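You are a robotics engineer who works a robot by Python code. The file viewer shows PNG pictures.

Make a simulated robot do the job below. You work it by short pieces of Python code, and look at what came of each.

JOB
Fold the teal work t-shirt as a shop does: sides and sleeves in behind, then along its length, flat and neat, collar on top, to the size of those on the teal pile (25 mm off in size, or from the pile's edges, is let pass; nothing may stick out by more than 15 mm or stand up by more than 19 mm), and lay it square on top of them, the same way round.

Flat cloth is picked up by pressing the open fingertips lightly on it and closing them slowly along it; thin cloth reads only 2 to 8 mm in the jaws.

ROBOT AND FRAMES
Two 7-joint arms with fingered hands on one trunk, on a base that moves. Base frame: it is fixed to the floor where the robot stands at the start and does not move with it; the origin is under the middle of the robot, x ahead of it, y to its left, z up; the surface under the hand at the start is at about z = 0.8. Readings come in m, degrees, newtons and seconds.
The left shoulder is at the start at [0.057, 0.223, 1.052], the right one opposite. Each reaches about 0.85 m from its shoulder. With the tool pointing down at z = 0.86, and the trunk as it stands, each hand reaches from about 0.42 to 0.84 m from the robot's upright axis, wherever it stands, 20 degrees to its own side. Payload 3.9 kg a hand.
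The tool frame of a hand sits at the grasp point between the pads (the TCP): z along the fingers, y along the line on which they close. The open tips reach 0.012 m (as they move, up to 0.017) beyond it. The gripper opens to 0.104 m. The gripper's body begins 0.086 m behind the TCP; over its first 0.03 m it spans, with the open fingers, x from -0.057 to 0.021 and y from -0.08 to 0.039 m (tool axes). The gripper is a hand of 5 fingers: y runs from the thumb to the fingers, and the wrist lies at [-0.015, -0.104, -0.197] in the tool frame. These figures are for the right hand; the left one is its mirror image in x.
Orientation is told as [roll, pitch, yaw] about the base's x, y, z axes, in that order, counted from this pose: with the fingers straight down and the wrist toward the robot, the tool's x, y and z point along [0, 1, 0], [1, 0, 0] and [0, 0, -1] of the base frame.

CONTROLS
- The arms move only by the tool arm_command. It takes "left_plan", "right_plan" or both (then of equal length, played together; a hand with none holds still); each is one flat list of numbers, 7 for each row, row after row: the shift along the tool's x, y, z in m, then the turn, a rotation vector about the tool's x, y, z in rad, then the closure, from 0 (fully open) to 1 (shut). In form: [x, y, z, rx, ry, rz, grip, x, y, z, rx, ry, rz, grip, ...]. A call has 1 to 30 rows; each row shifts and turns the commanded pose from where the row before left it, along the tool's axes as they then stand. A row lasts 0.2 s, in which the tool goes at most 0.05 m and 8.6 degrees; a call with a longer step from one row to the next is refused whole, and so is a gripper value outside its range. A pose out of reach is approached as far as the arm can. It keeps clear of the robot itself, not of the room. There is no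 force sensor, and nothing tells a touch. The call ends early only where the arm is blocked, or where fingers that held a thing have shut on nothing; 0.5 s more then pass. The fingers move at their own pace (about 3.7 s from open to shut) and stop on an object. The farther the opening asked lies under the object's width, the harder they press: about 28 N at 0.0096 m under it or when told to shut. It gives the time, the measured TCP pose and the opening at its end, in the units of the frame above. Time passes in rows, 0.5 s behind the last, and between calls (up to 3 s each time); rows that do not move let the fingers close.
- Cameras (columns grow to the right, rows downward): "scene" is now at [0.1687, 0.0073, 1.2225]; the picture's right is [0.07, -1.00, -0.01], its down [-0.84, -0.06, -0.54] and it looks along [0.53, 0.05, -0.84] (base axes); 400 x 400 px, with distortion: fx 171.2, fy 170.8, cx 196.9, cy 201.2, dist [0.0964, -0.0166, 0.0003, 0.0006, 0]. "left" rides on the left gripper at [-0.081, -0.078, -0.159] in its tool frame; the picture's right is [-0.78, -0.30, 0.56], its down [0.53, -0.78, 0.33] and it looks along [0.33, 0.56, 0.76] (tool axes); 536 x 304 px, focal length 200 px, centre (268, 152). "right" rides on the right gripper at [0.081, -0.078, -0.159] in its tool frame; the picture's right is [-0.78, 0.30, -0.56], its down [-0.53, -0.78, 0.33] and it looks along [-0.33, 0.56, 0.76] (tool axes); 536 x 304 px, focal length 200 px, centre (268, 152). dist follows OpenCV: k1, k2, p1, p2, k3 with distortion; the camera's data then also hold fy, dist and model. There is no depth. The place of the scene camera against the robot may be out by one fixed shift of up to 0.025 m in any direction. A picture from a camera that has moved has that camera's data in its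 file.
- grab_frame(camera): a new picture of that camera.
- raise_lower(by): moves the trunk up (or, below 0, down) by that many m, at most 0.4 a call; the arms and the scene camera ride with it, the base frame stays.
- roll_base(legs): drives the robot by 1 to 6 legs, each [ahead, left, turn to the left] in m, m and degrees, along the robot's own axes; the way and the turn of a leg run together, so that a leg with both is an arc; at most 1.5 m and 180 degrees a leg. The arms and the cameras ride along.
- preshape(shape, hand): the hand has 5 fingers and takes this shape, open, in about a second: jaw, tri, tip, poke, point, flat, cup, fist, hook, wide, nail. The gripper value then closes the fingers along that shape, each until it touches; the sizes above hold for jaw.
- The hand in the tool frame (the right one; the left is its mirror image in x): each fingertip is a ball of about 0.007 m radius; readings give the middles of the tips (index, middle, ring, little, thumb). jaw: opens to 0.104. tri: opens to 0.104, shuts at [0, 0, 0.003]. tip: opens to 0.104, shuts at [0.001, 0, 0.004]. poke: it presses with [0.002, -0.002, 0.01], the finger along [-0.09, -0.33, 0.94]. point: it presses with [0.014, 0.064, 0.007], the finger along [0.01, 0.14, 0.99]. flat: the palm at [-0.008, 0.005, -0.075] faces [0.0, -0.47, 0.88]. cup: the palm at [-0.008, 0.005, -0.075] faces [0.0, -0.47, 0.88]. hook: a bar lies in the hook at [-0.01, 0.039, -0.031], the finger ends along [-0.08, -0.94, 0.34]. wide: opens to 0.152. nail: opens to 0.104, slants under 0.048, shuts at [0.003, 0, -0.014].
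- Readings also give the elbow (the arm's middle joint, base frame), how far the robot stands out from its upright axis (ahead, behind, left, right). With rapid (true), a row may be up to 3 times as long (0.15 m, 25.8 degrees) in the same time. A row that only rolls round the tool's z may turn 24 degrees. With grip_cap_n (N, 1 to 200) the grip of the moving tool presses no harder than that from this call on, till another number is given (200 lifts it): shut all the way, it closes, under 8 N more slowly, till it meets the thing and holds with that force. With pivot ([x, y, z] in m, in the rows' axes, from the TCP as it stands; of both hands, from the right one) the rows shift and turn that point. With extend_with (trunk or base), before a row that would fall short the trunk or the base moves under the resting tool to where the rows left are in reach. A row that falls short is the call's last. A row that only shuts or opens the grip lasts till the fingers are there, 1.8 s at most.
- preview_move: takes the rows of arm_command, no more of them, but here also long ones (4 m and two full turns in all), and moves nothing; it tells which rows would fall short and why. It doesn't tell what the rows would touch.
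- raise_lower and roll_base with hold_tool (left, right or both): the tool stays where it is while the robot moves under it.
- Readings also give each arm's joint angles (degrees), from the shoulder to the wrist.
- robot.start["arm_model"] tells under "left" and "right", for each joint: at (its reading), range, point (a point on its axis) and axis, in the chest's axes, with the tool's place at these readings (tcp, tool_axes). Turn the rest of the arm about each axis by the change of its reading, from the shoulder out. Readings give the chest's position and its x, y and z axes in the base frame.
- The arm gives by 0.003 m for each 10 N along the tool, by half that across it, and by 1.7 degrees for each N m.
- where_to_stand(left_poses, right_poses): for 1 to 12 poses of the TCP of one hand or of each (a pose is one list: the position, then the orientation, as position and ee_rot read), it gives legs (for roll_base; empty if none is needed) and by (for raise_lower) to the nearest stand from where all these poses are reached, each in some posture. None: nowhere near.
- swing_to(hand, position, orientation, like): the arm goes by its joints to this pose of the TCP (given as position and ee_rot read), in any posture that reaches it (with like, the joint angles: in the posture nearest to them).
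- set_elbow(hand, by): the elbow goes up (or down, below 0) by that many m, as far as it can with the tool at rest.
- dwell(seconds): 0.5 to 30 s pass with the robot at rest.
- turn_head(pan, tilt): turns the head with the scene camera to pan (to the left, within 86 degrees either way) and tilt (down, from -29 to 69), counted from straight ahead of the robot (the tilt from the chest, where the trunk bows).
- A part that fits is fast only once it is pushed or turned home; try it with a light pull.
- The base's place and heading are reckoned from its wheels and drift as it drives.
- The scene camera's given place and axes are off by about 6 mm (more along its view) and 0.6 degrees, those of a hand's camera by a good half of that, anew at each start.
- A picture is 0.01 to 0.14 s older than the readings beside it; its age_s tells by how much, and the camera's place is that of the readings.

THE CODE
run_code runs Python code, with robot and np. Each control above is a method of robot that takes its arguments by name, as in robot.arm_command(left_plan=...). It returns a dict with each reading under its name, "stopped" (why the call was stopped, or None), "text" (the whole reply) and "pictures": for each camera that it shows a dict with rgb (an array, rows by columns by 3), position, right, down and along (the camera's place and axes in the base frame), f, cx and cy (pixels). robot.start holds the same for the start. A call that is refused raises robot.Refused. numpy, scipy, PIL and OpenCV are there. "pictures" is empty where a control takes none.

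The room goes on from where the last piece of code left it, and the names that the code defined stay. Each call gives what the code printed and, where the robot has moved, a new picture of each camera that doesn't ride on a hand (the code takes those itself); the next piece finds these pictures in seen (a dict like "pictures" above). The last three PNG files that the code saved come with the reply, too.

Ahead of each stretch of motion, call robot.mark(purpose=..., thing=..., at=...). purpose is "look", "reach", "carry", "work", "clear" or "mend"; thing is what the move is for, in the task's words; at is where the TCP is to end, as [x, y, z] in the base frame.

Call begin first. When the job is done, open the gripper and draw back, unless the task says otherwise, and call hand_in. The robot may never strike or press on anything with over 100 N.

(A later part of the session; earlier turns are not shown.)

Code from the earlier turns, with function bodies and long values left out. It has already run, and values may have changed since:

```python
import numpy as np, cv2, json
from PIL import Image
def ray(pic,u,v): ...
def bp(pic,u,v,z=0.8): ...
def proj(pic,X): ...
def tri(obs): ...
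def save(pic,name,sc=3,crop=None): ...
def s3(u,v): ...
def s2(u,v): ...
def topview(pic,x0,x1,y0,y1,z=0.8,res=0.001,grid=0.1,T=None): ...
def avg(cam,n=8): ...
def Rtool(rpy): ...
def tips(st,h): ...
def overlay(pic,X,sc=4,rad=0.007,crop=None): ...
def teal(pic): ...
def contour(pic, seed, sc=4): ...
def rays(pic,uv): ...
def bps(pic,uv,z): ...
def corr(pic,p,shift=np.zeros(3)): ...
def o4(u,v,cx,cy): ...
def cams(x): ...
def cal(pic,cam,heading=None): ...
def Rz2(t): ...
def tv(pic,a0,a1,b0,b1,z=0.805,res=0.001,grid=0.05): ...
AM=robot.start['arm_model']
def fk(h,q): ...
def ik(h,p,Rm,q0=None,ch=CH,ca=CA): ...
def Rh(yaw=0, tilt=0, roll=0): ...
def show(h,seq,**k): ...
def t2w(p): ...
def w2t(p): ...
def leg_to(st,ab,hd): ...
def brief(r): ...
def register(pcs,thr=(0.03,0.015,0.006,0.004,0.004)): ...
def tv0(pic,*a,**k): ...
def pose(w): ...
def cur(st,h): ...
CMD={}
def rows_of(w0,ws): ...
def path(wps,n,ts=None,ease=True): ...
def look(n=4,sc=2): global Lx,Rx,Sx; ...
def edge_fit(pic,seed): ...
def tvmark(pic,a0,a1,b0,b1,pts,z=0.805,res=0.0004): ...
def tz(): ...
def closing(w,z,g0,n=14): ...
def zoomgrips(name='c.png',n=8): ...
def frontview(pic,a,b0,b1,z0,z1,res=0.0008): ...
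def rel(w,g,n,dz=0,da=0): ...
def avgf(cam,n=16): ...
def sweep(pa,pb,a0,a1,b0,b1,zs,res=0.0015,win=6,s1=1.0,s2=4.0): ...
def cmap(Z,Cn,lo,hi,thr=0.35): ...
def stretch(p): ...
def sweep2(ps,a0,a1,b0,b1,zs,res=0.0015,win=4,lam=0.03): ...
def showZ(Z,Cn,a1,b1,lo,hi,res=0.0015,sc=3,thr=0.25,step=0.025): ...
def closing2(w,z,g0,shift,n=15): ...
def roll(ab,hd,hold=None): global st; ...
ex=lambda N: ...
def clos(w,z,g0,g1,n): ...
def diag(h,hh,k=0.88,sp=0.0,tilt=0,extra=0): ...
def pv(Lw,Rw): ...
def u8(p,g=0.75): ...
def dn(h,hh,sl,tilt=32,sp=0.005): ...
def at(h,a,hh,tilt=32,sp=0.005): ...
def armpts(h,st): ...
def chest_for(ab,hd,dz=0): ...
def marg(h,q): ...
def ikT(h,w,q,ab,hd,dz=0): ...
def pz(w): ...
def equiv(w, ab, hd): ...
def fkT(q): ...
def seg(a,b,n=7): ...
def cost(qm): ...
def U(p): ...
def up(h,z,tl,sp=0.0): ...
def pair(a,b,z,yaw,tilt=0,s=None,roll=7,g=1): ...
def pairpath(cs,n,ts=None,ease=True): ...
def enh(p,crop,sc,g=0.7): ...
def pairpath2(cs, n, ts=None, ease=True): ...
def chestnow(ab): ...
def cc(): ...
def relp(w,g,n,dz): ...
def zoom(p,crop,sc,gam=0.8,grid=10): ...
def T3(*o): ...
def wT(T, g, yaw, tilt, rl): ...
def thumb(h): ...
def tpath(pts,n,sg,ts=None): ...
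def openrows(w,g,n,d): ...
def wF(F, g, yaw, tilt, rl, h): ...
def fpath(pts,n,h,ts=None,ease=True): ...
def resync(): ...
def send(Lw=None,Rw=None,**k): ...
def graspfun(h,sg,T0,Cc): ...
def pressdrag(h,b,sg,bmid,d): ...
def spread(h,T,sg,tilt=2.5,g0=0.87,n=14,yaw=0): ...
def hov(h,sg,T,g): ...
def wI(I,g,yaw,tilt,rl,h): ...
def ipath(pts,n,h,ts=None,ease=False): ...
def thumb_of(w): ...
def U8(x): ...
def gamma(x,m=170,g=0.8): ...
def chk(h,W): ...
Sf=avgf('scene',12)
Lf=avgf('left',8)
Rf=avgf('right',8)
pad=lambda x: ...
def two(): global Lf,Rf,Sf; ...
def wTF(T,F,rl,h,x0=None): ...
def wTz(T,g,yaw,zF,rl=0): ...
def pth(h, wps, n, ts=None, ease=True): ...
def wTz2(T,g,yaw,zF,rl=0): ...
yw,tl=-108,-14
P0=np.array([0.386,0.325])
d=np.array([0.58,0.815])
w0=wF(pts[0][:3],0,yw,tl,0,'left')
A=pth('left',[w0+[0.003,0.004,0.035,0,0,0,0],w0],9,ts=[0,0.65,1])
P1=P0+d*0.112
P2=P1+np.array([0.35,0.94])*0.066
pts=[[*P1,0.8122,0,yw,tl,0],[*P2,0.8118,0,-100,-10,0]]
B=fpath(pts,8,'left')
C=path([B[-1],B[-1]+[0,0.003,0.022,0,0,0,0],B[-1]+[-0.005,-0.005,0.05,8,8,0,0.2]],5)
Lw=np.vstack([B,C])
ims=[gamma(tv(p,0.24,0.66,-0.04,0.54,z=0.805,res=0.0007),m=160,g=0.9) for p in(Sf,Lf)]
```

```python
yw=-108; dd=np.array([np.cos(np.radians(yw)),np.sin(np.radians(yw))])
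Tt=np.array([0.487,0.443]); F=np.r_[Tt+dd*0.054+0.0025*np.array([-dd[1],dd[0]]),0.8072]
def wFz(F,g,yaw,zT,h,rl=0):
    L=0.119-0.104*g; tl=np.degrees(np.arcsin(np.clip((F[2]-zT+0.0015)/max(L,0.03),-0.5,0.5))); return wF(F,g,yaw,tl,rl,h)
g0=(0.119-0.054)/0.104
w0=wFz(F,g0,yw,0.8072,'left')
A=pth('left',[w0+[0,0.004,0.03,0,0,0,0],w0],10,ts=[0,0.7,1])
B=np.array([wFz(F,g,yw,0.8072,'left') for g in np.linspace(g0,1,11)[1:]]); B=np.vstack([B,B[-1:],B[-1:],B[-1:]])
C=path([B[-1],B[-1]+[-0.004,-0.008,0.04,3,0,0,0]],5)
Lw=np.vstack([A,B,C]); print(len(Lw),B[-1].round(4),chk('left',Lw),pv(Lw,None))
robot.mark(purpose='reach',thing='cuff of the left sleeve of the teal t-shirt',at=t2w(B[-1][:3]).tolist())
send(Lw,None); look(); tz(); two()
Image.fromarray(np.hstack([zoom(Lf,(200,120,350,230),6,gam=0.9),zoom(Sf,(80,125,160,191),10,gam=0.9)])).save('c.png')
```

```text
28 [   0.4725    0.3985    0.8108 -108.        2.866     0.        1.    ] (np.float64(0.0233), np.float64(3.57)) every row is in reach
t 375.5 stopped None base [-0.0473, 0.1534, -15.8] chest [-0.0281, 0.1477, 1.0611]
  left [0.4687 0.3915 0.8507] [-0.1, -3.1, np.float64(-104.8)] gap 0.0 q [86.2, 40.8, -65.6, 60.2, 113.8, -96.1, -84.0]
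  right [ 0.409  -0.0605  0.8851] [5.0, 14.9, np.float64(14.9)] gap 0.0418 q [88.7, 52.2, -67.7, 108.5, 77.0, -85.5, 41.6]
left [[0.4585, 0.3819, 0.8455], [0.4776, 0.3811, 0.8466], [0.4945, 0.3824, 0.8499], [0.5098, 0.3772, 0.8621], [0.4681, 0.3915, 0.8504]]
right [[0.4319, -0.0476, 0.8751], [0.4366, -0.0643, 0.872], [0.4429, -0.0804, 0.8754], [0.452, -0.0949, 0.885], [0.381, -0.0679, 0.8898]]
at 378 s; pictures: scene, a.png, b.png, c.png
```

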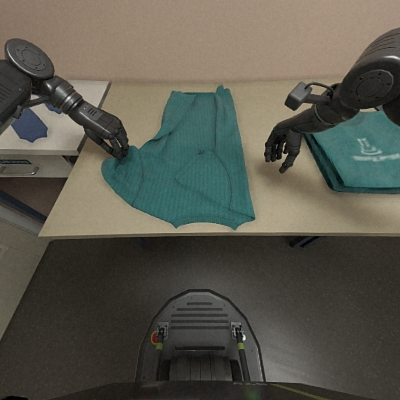

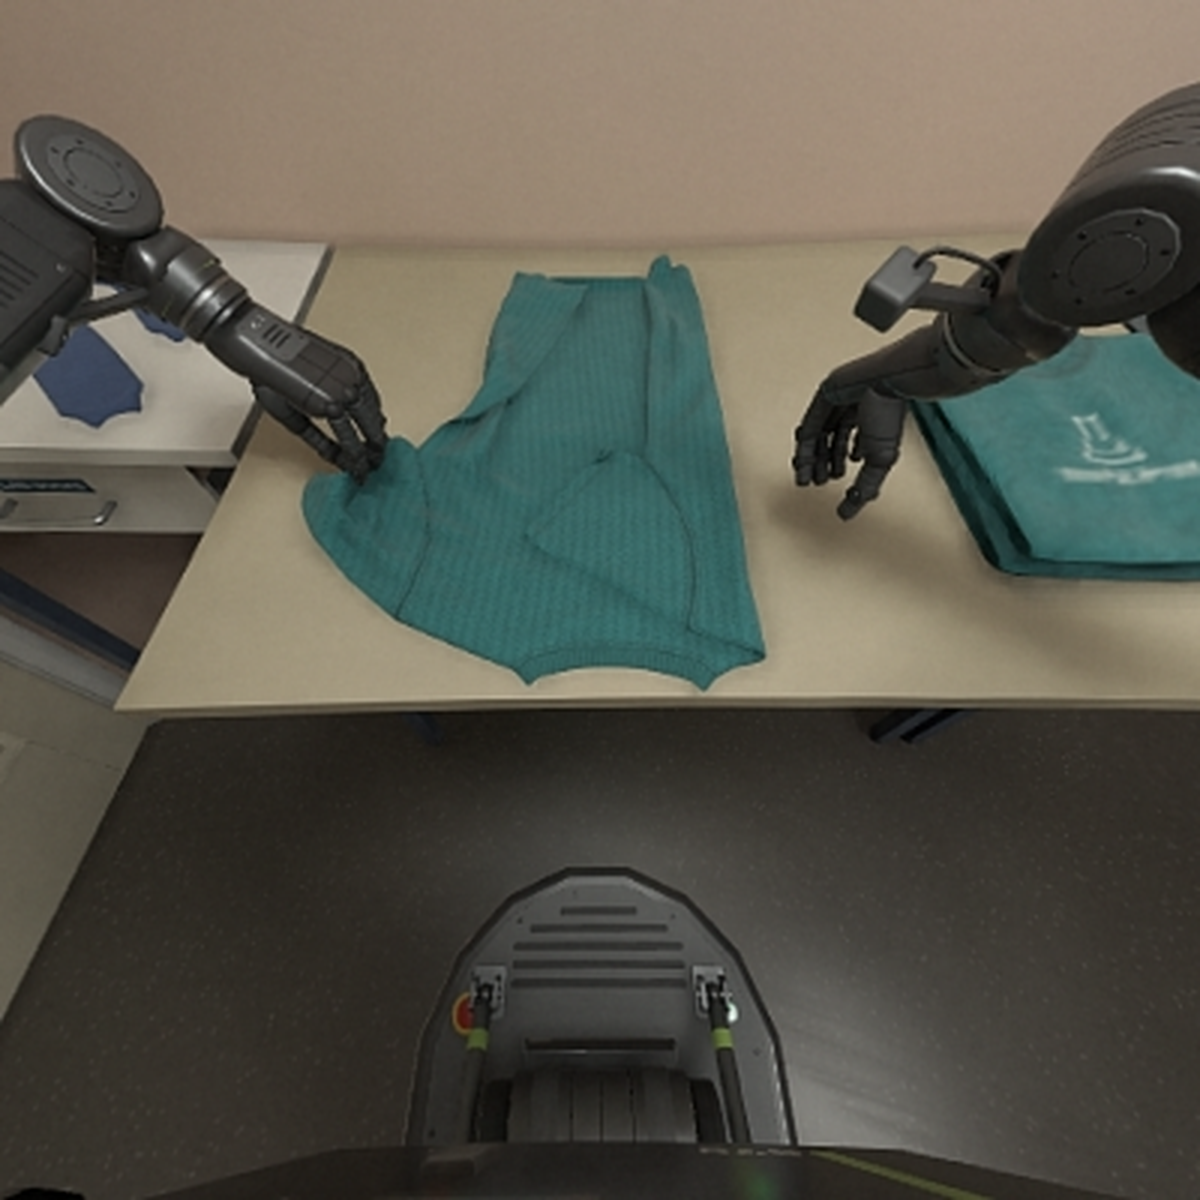

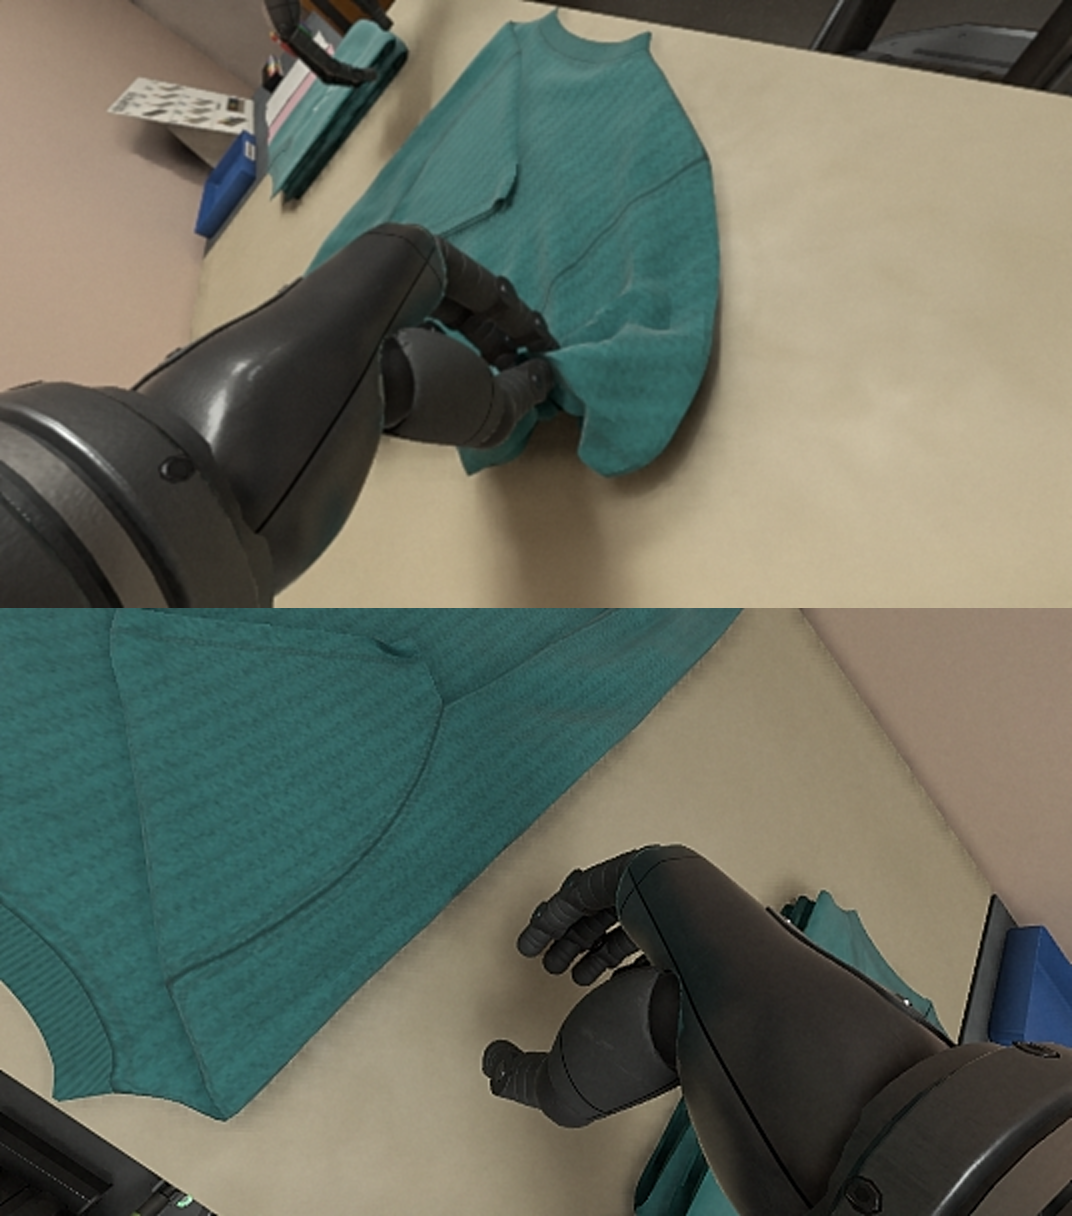

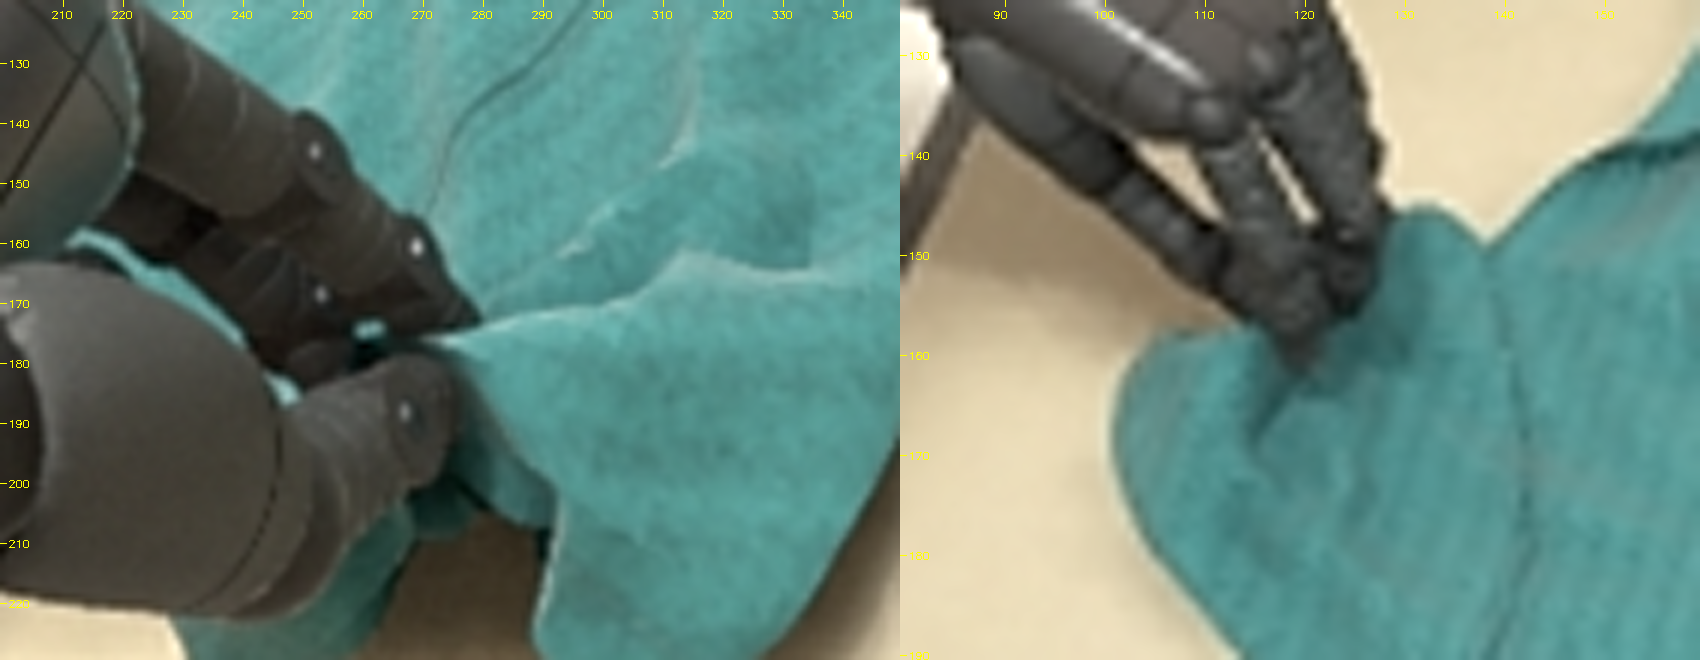

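```python
Lw=pth('left',[[0.464,0.345,0.908,-98,2,0,1],[0.458,0.265,0.938,-88,0,0,1],[0.453,0.18,0.912,-78,-5,0,1],[0.451,0.128,0.86,-70,-10,0,1]],17)
print(len(Lw),chk('left',Lw),pv(Lw,None))
robot.mark(purpose='work',thing='left side and sleeve of the teal t-shirt, folded in across the back',at=t2w([0.45,0.112,0.825]).tolist())
send(Lw,None); look(); two()
ims=[gamma(tv(p,0.24,0.64,-0.05,0.35,z=0.81,res=0.0007),m=160,g=0.9) for p in(Sf,Rf,Lf)]
Image.fromarray(np.hstack(ims)).save('c.png')
```

```text
17 (np.float64(0.0254), np.float64(3.09)) every row is in reach
t 382.7 stopped None base [-0.0473, 0.1534, -15.8] chest [-0.0275, 0.1464, 1.0596]
  left [0.4508 0.1297 0.8598] [0.0, 10.0, np.float64(-70.1)] gap 0.0 q [95.1, 19.8, -79.9, 82.3, 89.0, -71.2, -9.3]
  right [ 0.4091 -0.0612  0.8849] [5.0, 14.8, np.float64(15.0)] gap 0.0418 q [88.9, 52.2, -67.5, 108.6, 77.1, -85.7, 41.7]
at 387 s; pictures: scene, a.png, b.png, c.png
```

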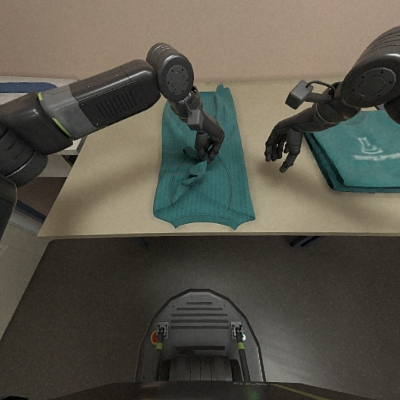

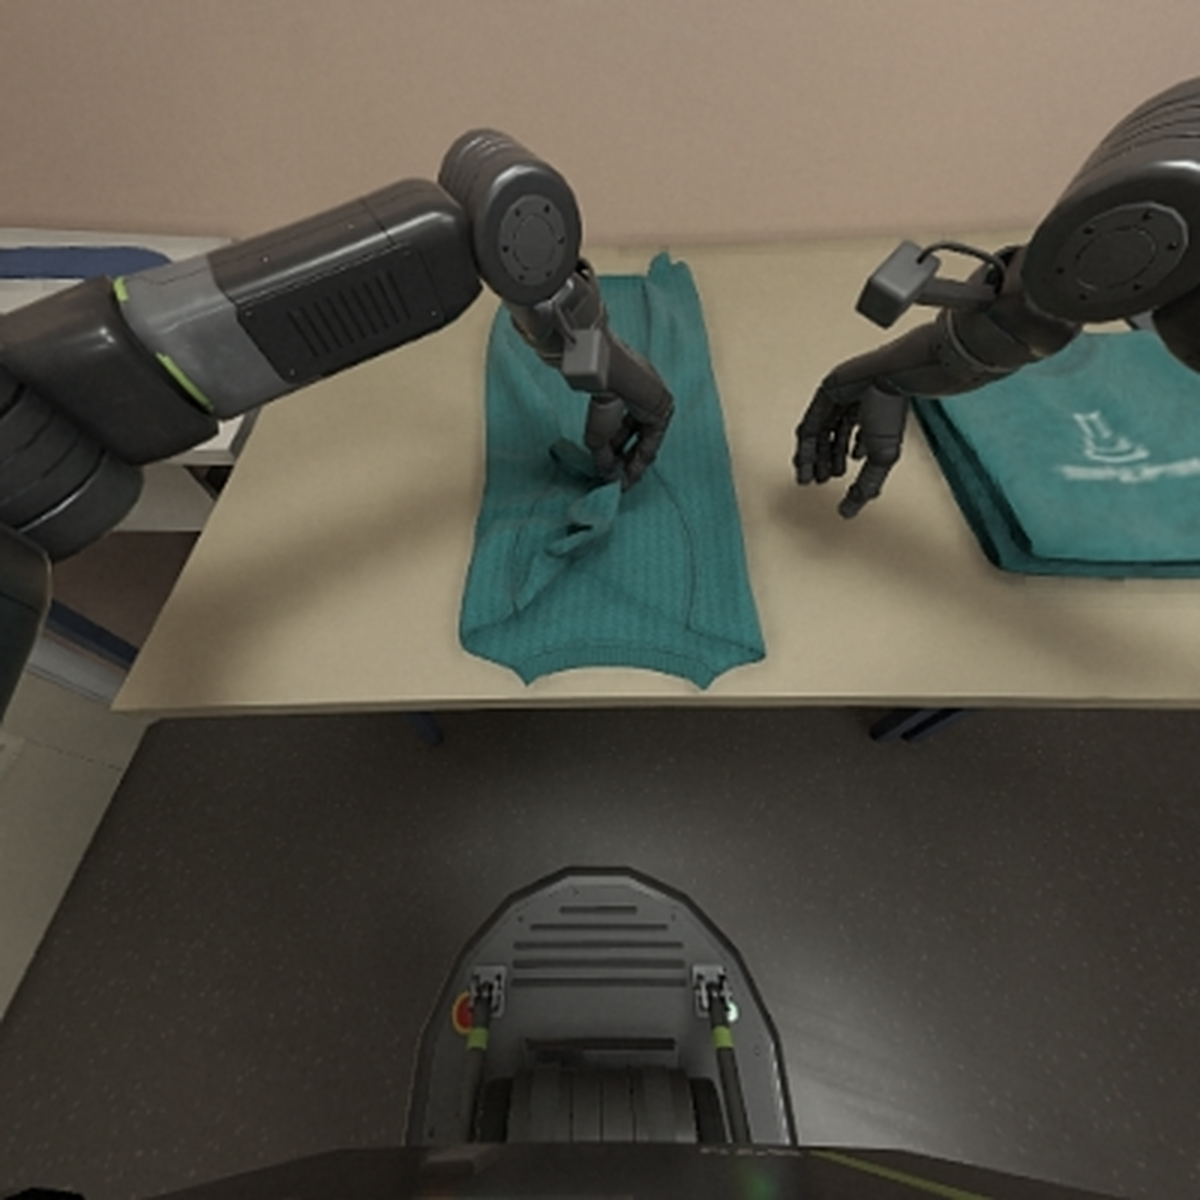

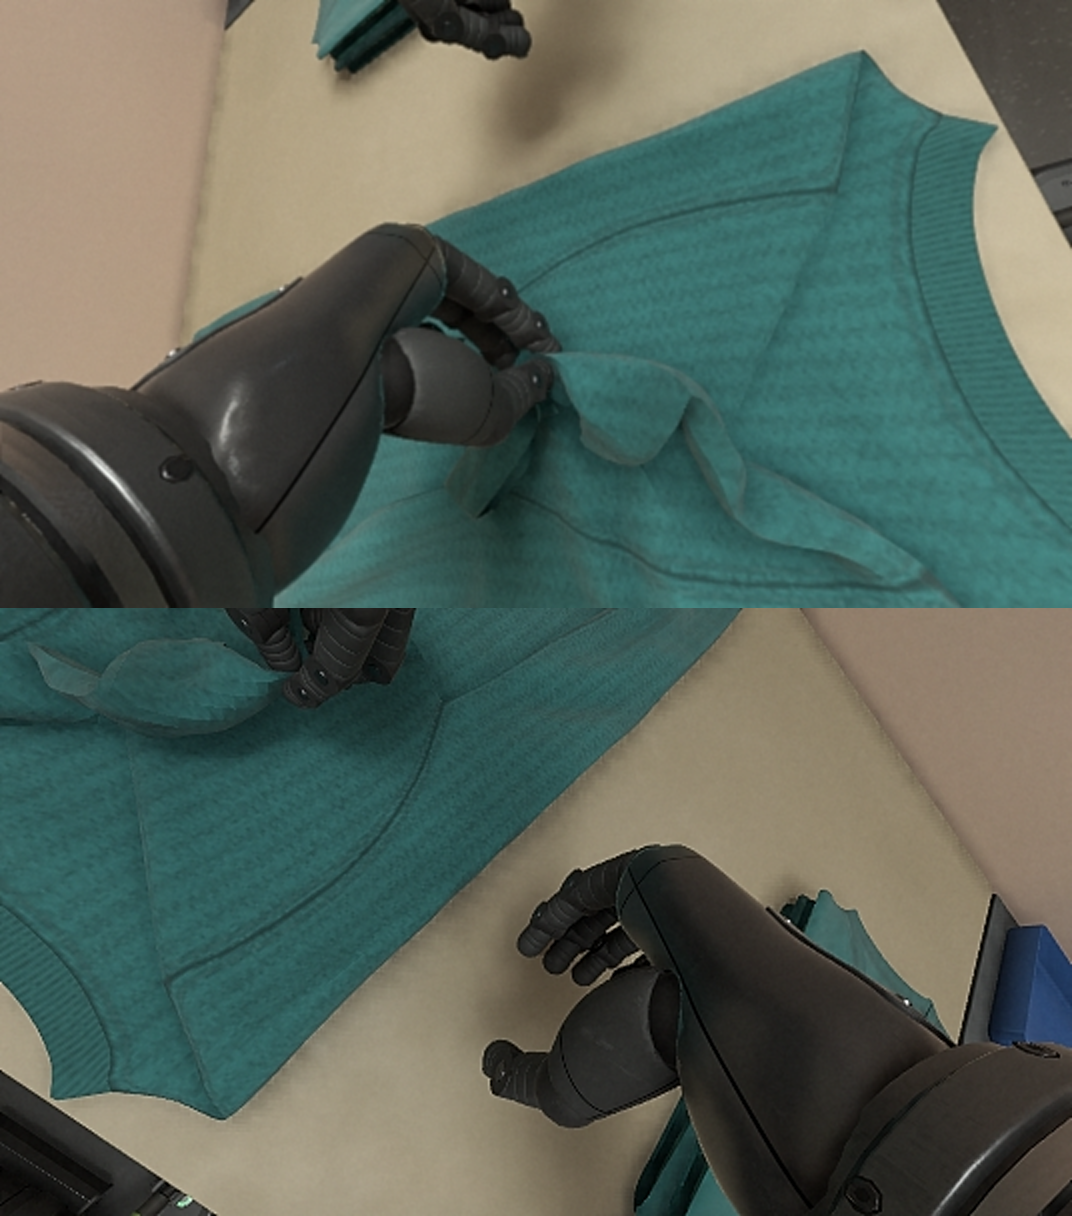

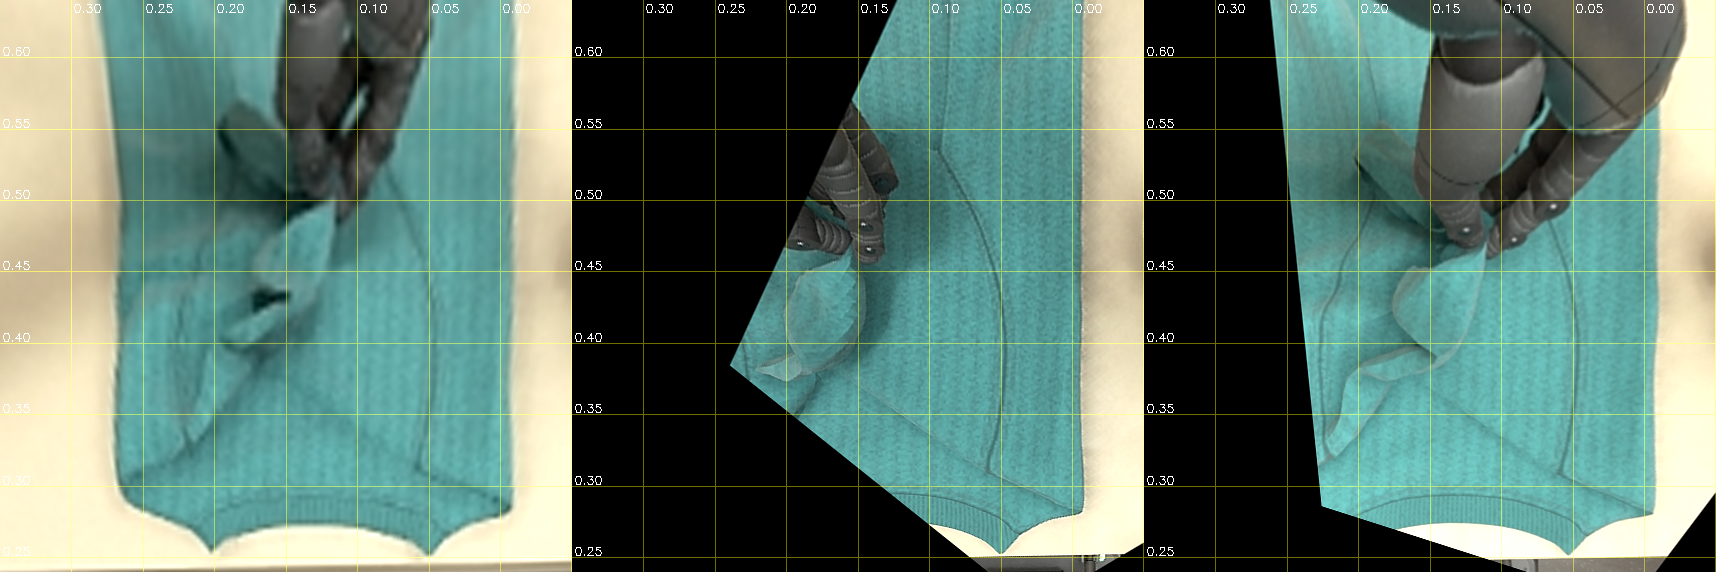

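```python
A=pth('left',[[0.45,0.114,0.84,-68,-12,0,1],[0.449,0.106,0.828,-66,-14,0,1]],5)
w=A[-1]; Tq=thumb_of(w)
B=np.array([wT(Tq,g,w[3],w[4]+(1-g)*30,0) for g in(0.92,0.84,0.76,0.72)])
C=path([B[-1],B[-1]+[0,0,0.03,0,0,0,0],[0.44,0.19,0.888,-62,-8,0,0.75]],7)
Lw=np.vstack([A,B,C]); print(len(Lw),chk('left',Lw),pv(Lw,None))
send(Lw,None); look(); two()
ims=[gamma(tv(p,0.28,0.60,0.0,0.30,z=0.815,res=0.0005,grid=0.02),m=160,g=0.9) for p in(Sf,Rf,Lf)]
Image.fromarray(np.hstack(ims)).save('c.png')
```

```text
16 (np.float64(0.0278), np.float64(2.4)) every row is in reach
t 392.2 stopped None base [-0.0473, 0.1534, -15.8] chest [-0.028, 0.1468, 1.0609]
  left [0.4398 0.1919 0.8873] [-0.2, 8.0, np.float64(-61.9)] gap 0.0248 q [95.3, 31.4, -76.6, 92.9, 88.1, -72.5, -1.6]
  right [ 0.4092 -0.0612  0.8849] [5.0, 14.9, np.float64(15.0)] gap 0.0418 q [88.7, 52.2, -67.7, 108.5, 77.0, -85.5, 41.6]
at 392 s; pictures: scene, a.png, b.png, c.png
```

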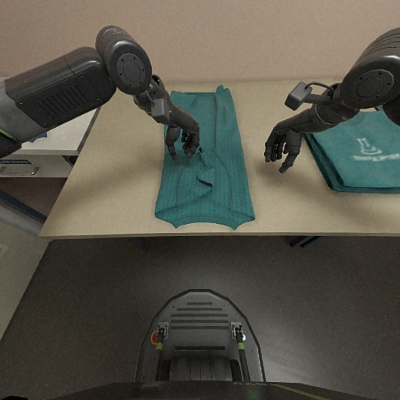

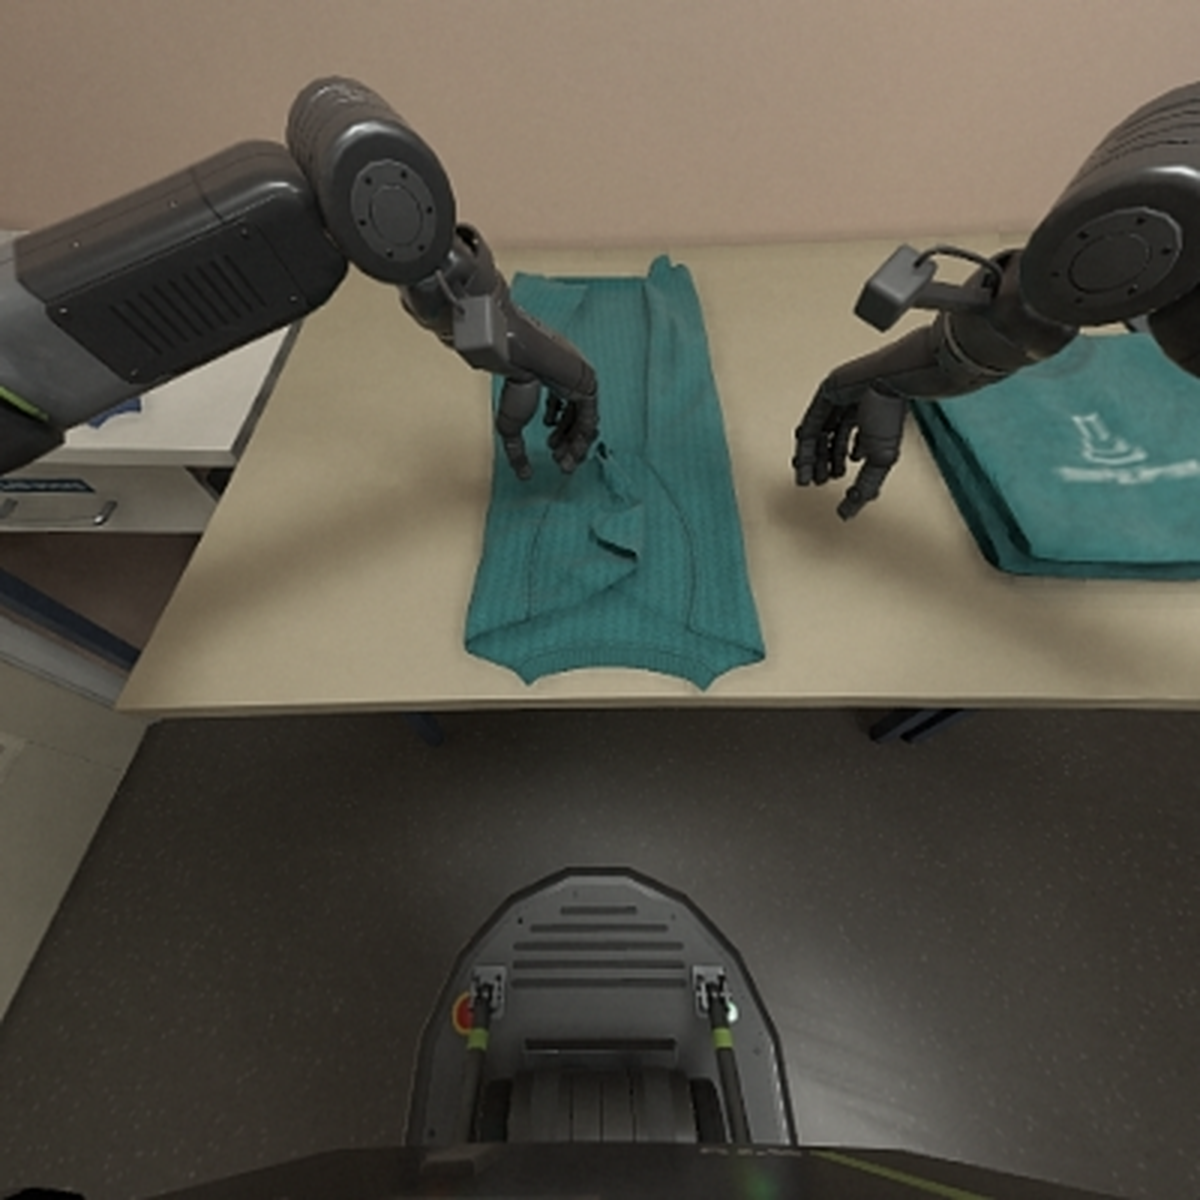

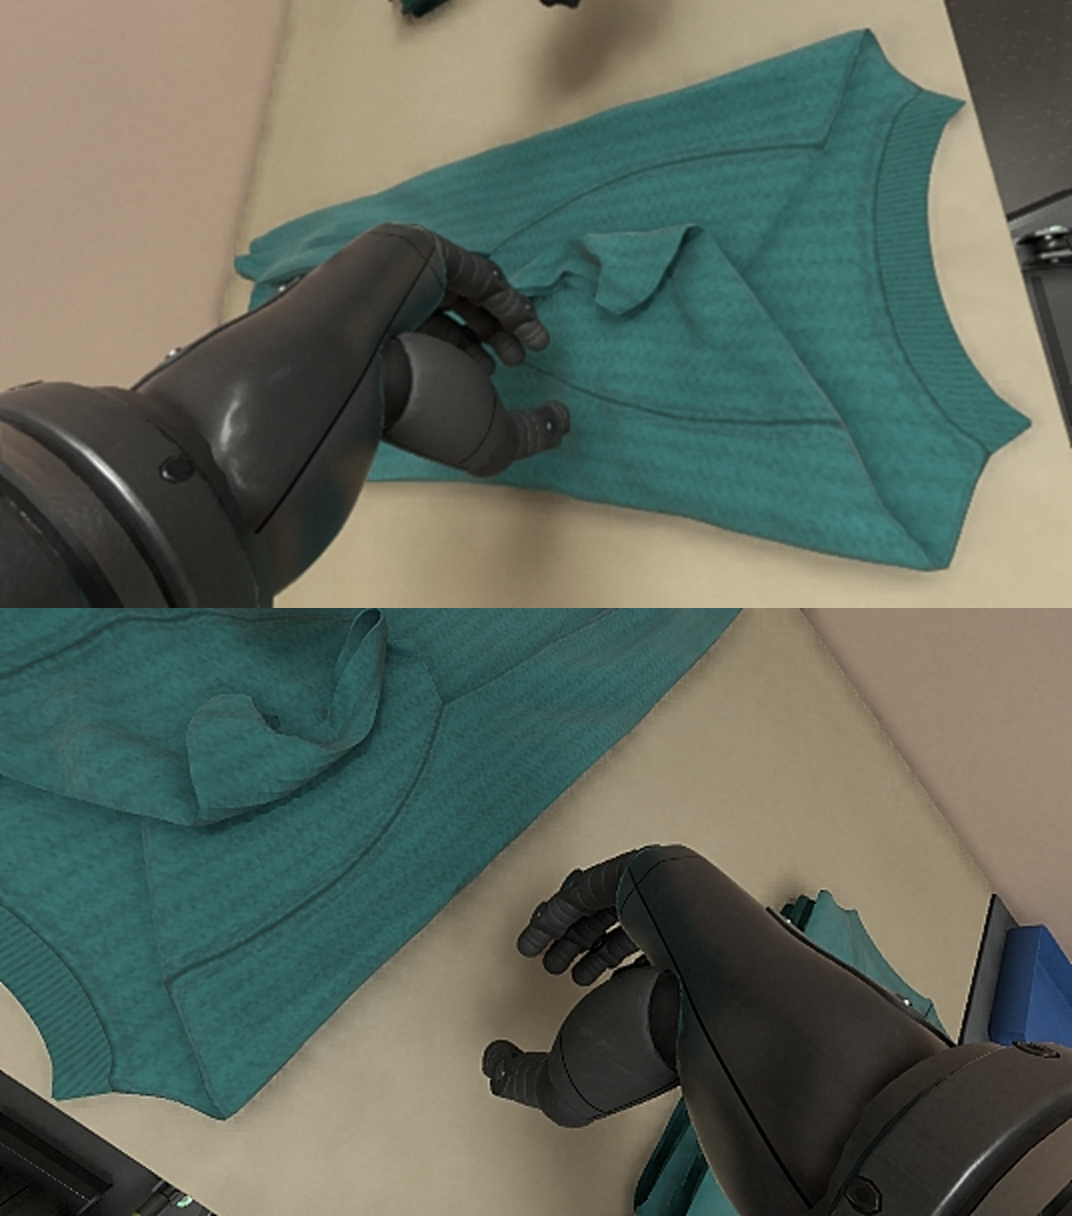

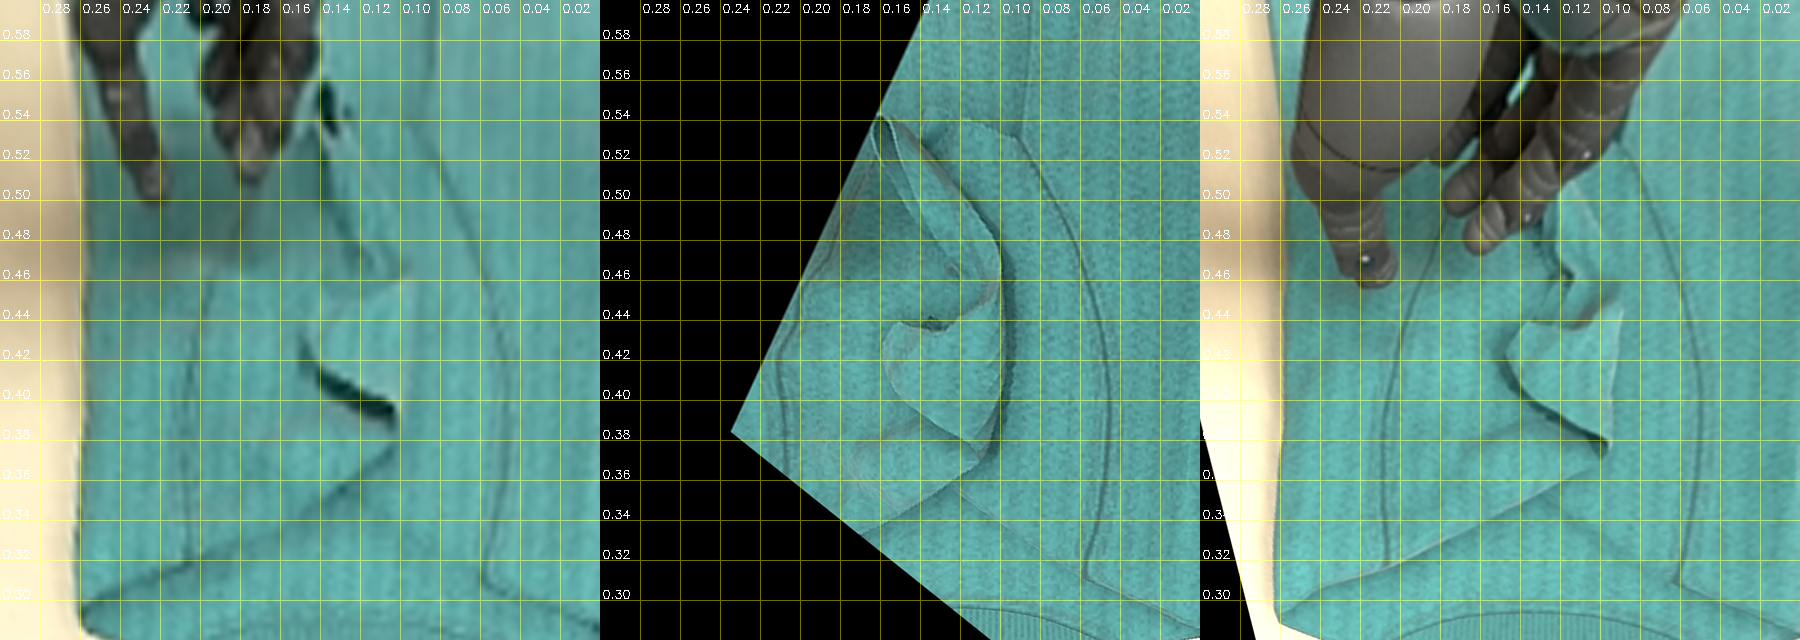

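```python
yw=-76; d=np.array([np.cos(np.radians(yw)),np.sin(np.radians(yw))])
T1=np.array([0.403,0.199,0.8155]); 
def Fz(s): return np.r_[T1[:2]+d*s+0.0025*np.array([-d[1],d[0]]),np.interp(s,[0.03,0.06,0.12],[0.8185,0.8205,0.821])]
w0=wTF(T1,Fz(0.029),0,'left')
A=pth('left',[w0+[0,0.002,0.025,0,0,0,0],w0],8,ts=[0,0.65,1])
B=np.array([wTF(T1,Fz(s),0,'left') for s in np.linspace(0.029,0.1185,13)[1:]])
f1=Fz(0.1185); f2=Fz(0.168); f2[2]=0.8215
Cc=np.vstack([fpath([[*f1,0,yw,B[-1][4],0],[*f1+np.r_[d*0.004,0],0,yw,-4,0],[*f2,0,yw,-6,0]],7,'left',ts=[0,0.28,1],ease=False)])
Lw=np.vstack([A,B,Cc]); print(len(Lw),Lw[-1].round(3),chk('left',Lw),pv(Lw,None))
robot.mark(purpose='work',thing='cuff of the left sleeve of the teal t-shirt, stroked flat',at=t2w(Lw[-1][:3]).tolist())
send(Lw,None)
c=CMD['left'].copy()
Lw=pth('left',[c+[0,0,0.03,0,0,0,0],[0.44,0.21,0.89,-45,-12,-2,0.5]],10)
send(Lw,None); look(); two()
ims=[gamma(tv(p,0.28,0.60,0.0,0.30,z=0.815,res=0.0005,grid=0.02),m=160,g=0.9) for p in(Sf,Rf,Lf)]
Image.fromarray(np.hstack(ims)).save('c.png')
```

```text
27 [  0.43    0.093   0.832 -76.     -6.      0.      0.   ] (np.float64(0.0135), np.float64(6.13)) every row is in reach
t 398.1 stopped None base [-0.0473, 0.1534, -15.8] chest [-0.0282, 0.1465, 1.0612]
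  left [0.4298 0.0941 0.831 ] [0.0, 5.9, np.float64(-76.0)] gap 0.0985 q [89.9, 18.1, -79.4, 84.9, 86.7, -66.1, -12.2]
  right [ 0.4091 -0.0612  0.885 ] [5.0, 14.8, np.float64(15.0)] gap 0.0418 q [88.7, 52.1, -67.7, 108.5, 76.9, -85.5, 41.7]
t 400.6 stopped None base [-0.0473, 0.1534, -15.8] chest [-0.028, 0.1471, 1.0608]
  left [0.4396 0.212  0.8897] [-1.9, 12.0, np.float64(-45.0)] gap 0.0531 q [98.4, 33.0, -79.8, 94.7, 84.6, -75.1, 17.1]
  right [ 0.4091 -0.0609  0.885 ] [5.0, 14.9, np.float64(15.0)] gap 0.0418 q [88.7, 52.1, -67.7, 108.5, 77.0, -85.5, 41.6]
at 401 s; pictures: scene, a.png, b.png, c.png
```

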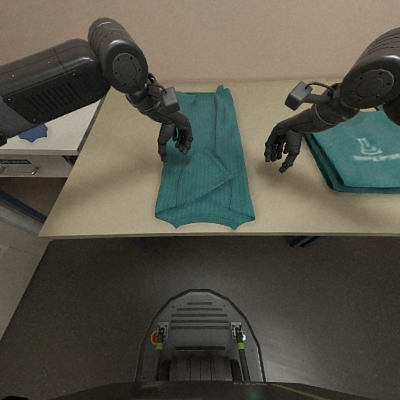

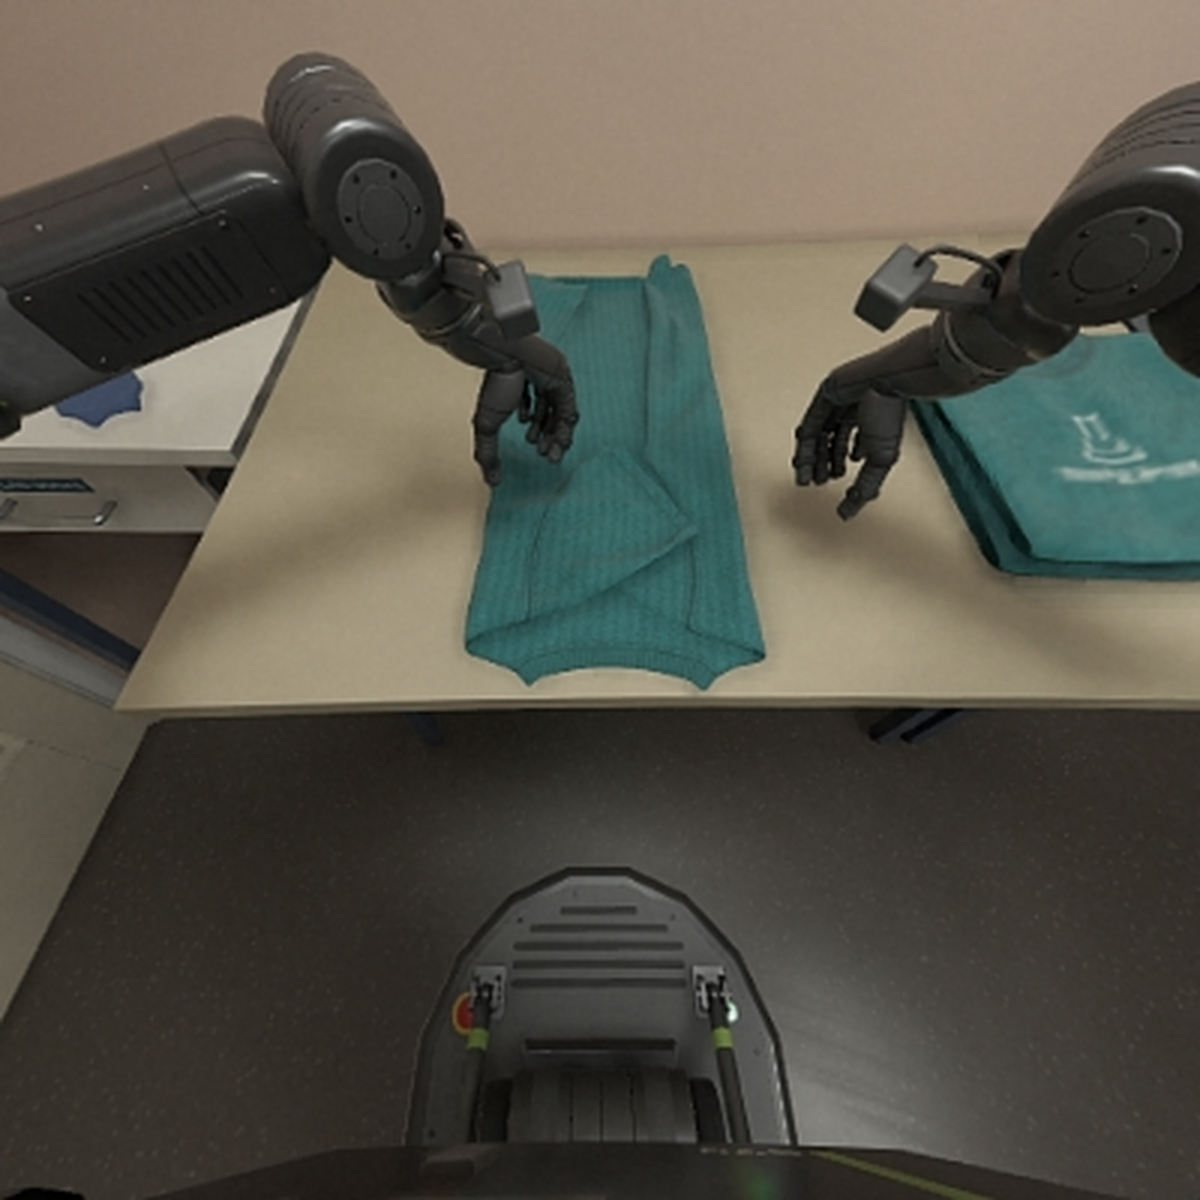

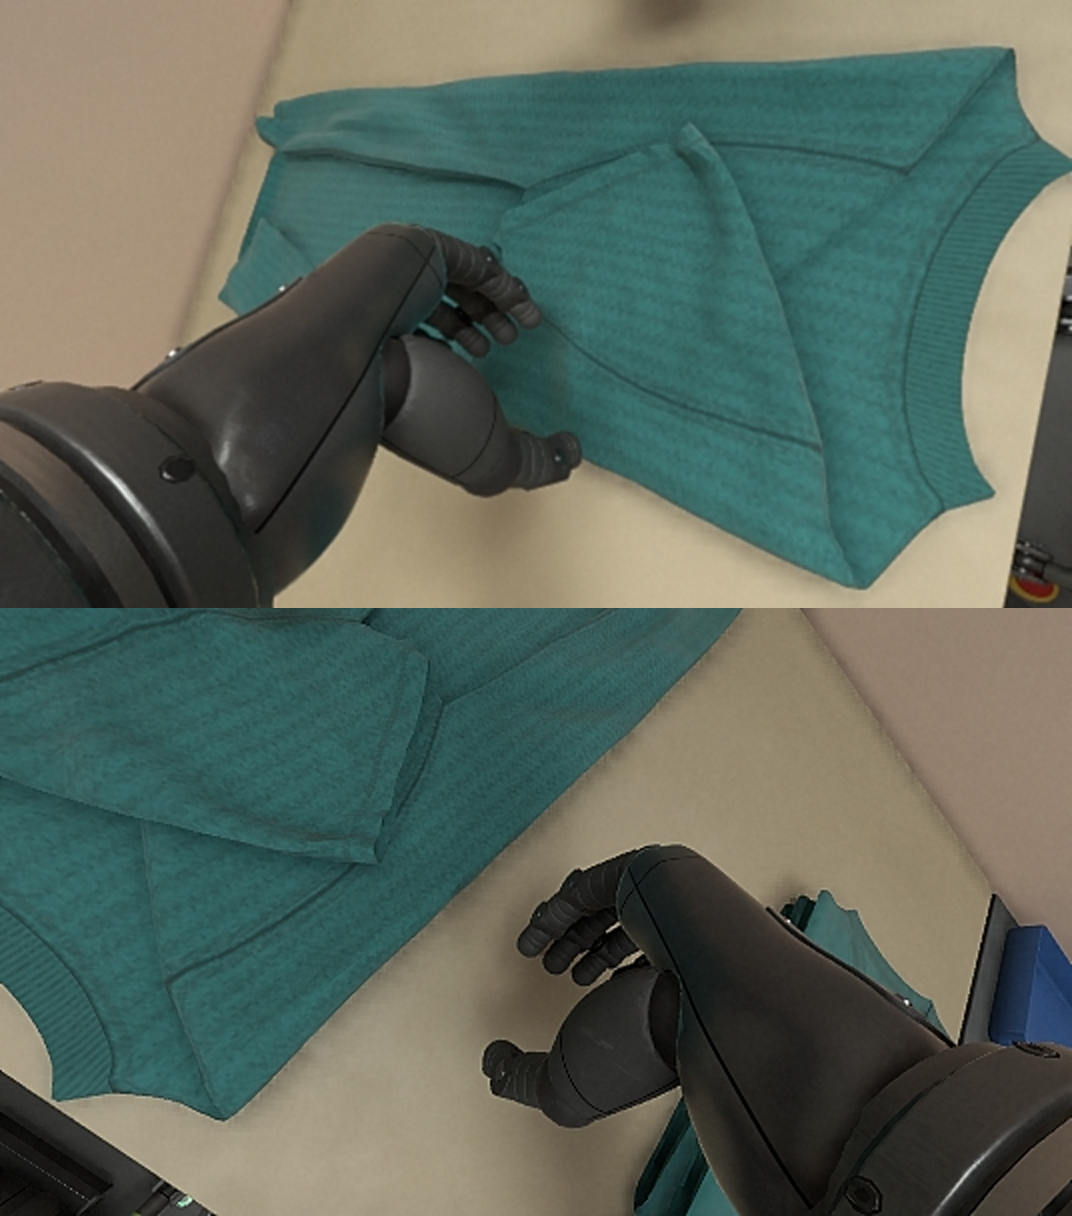

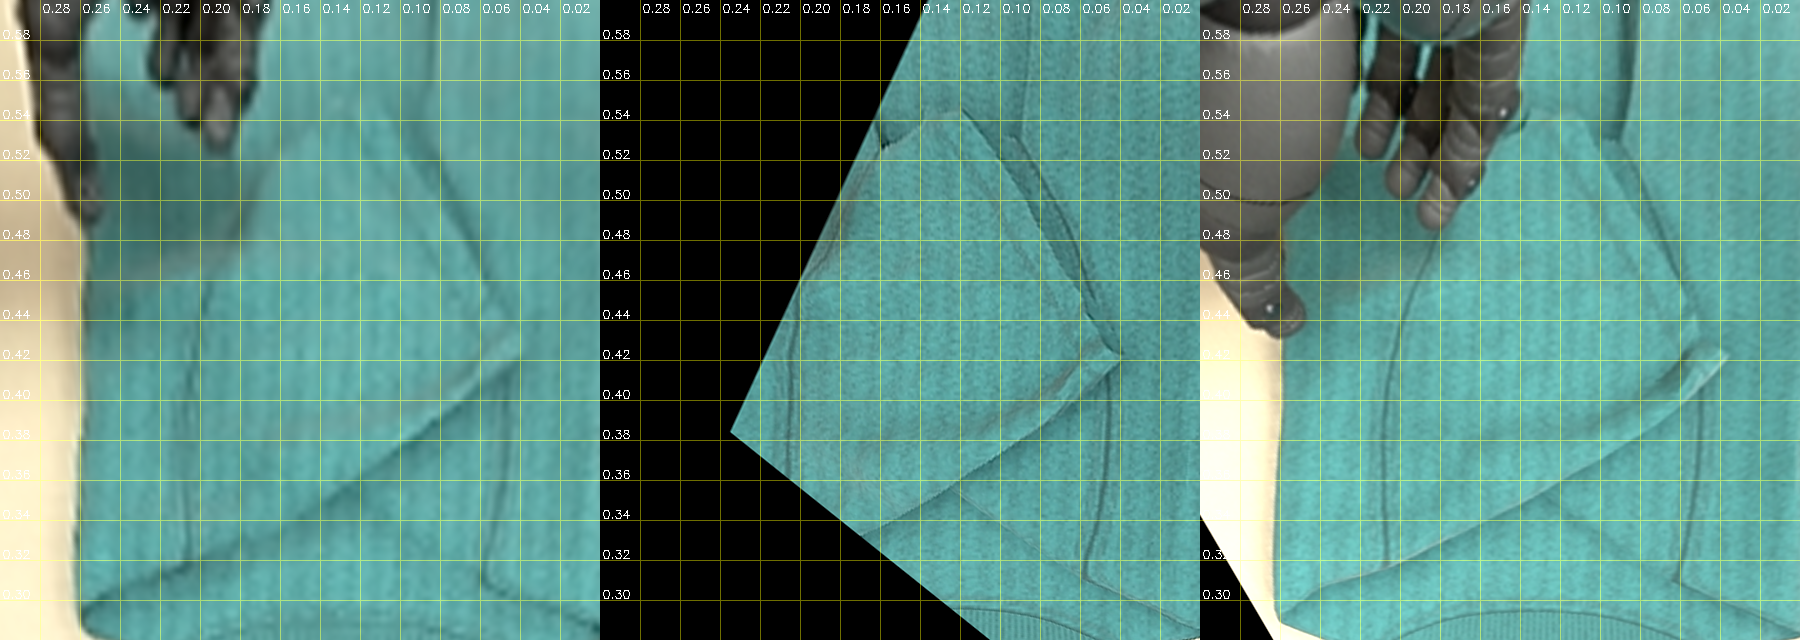

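```python
print(AM['left']['range'])
Z,Cn=sweep2([Rf,Lf],0.27,0.57,-0.02,0.22,np.arange(0.803,0.835,0.001),res=0.001,win=3,lam=0.01)
Image.fromarray(showZ(Z,Cn,0.57,0.22,0.8,0.835,res=0.001,sc=4,step=0.0125)).save('d.png')
```

```text
[[-66.0, 170.0], [-23.0, 147.0], [-147.0, 147.0], [2.0, 144.0], [-164.0, 164.0], [-115.0, 115.0], [-172.0, 172.0]]
at 401 s; pictures: d.png
```

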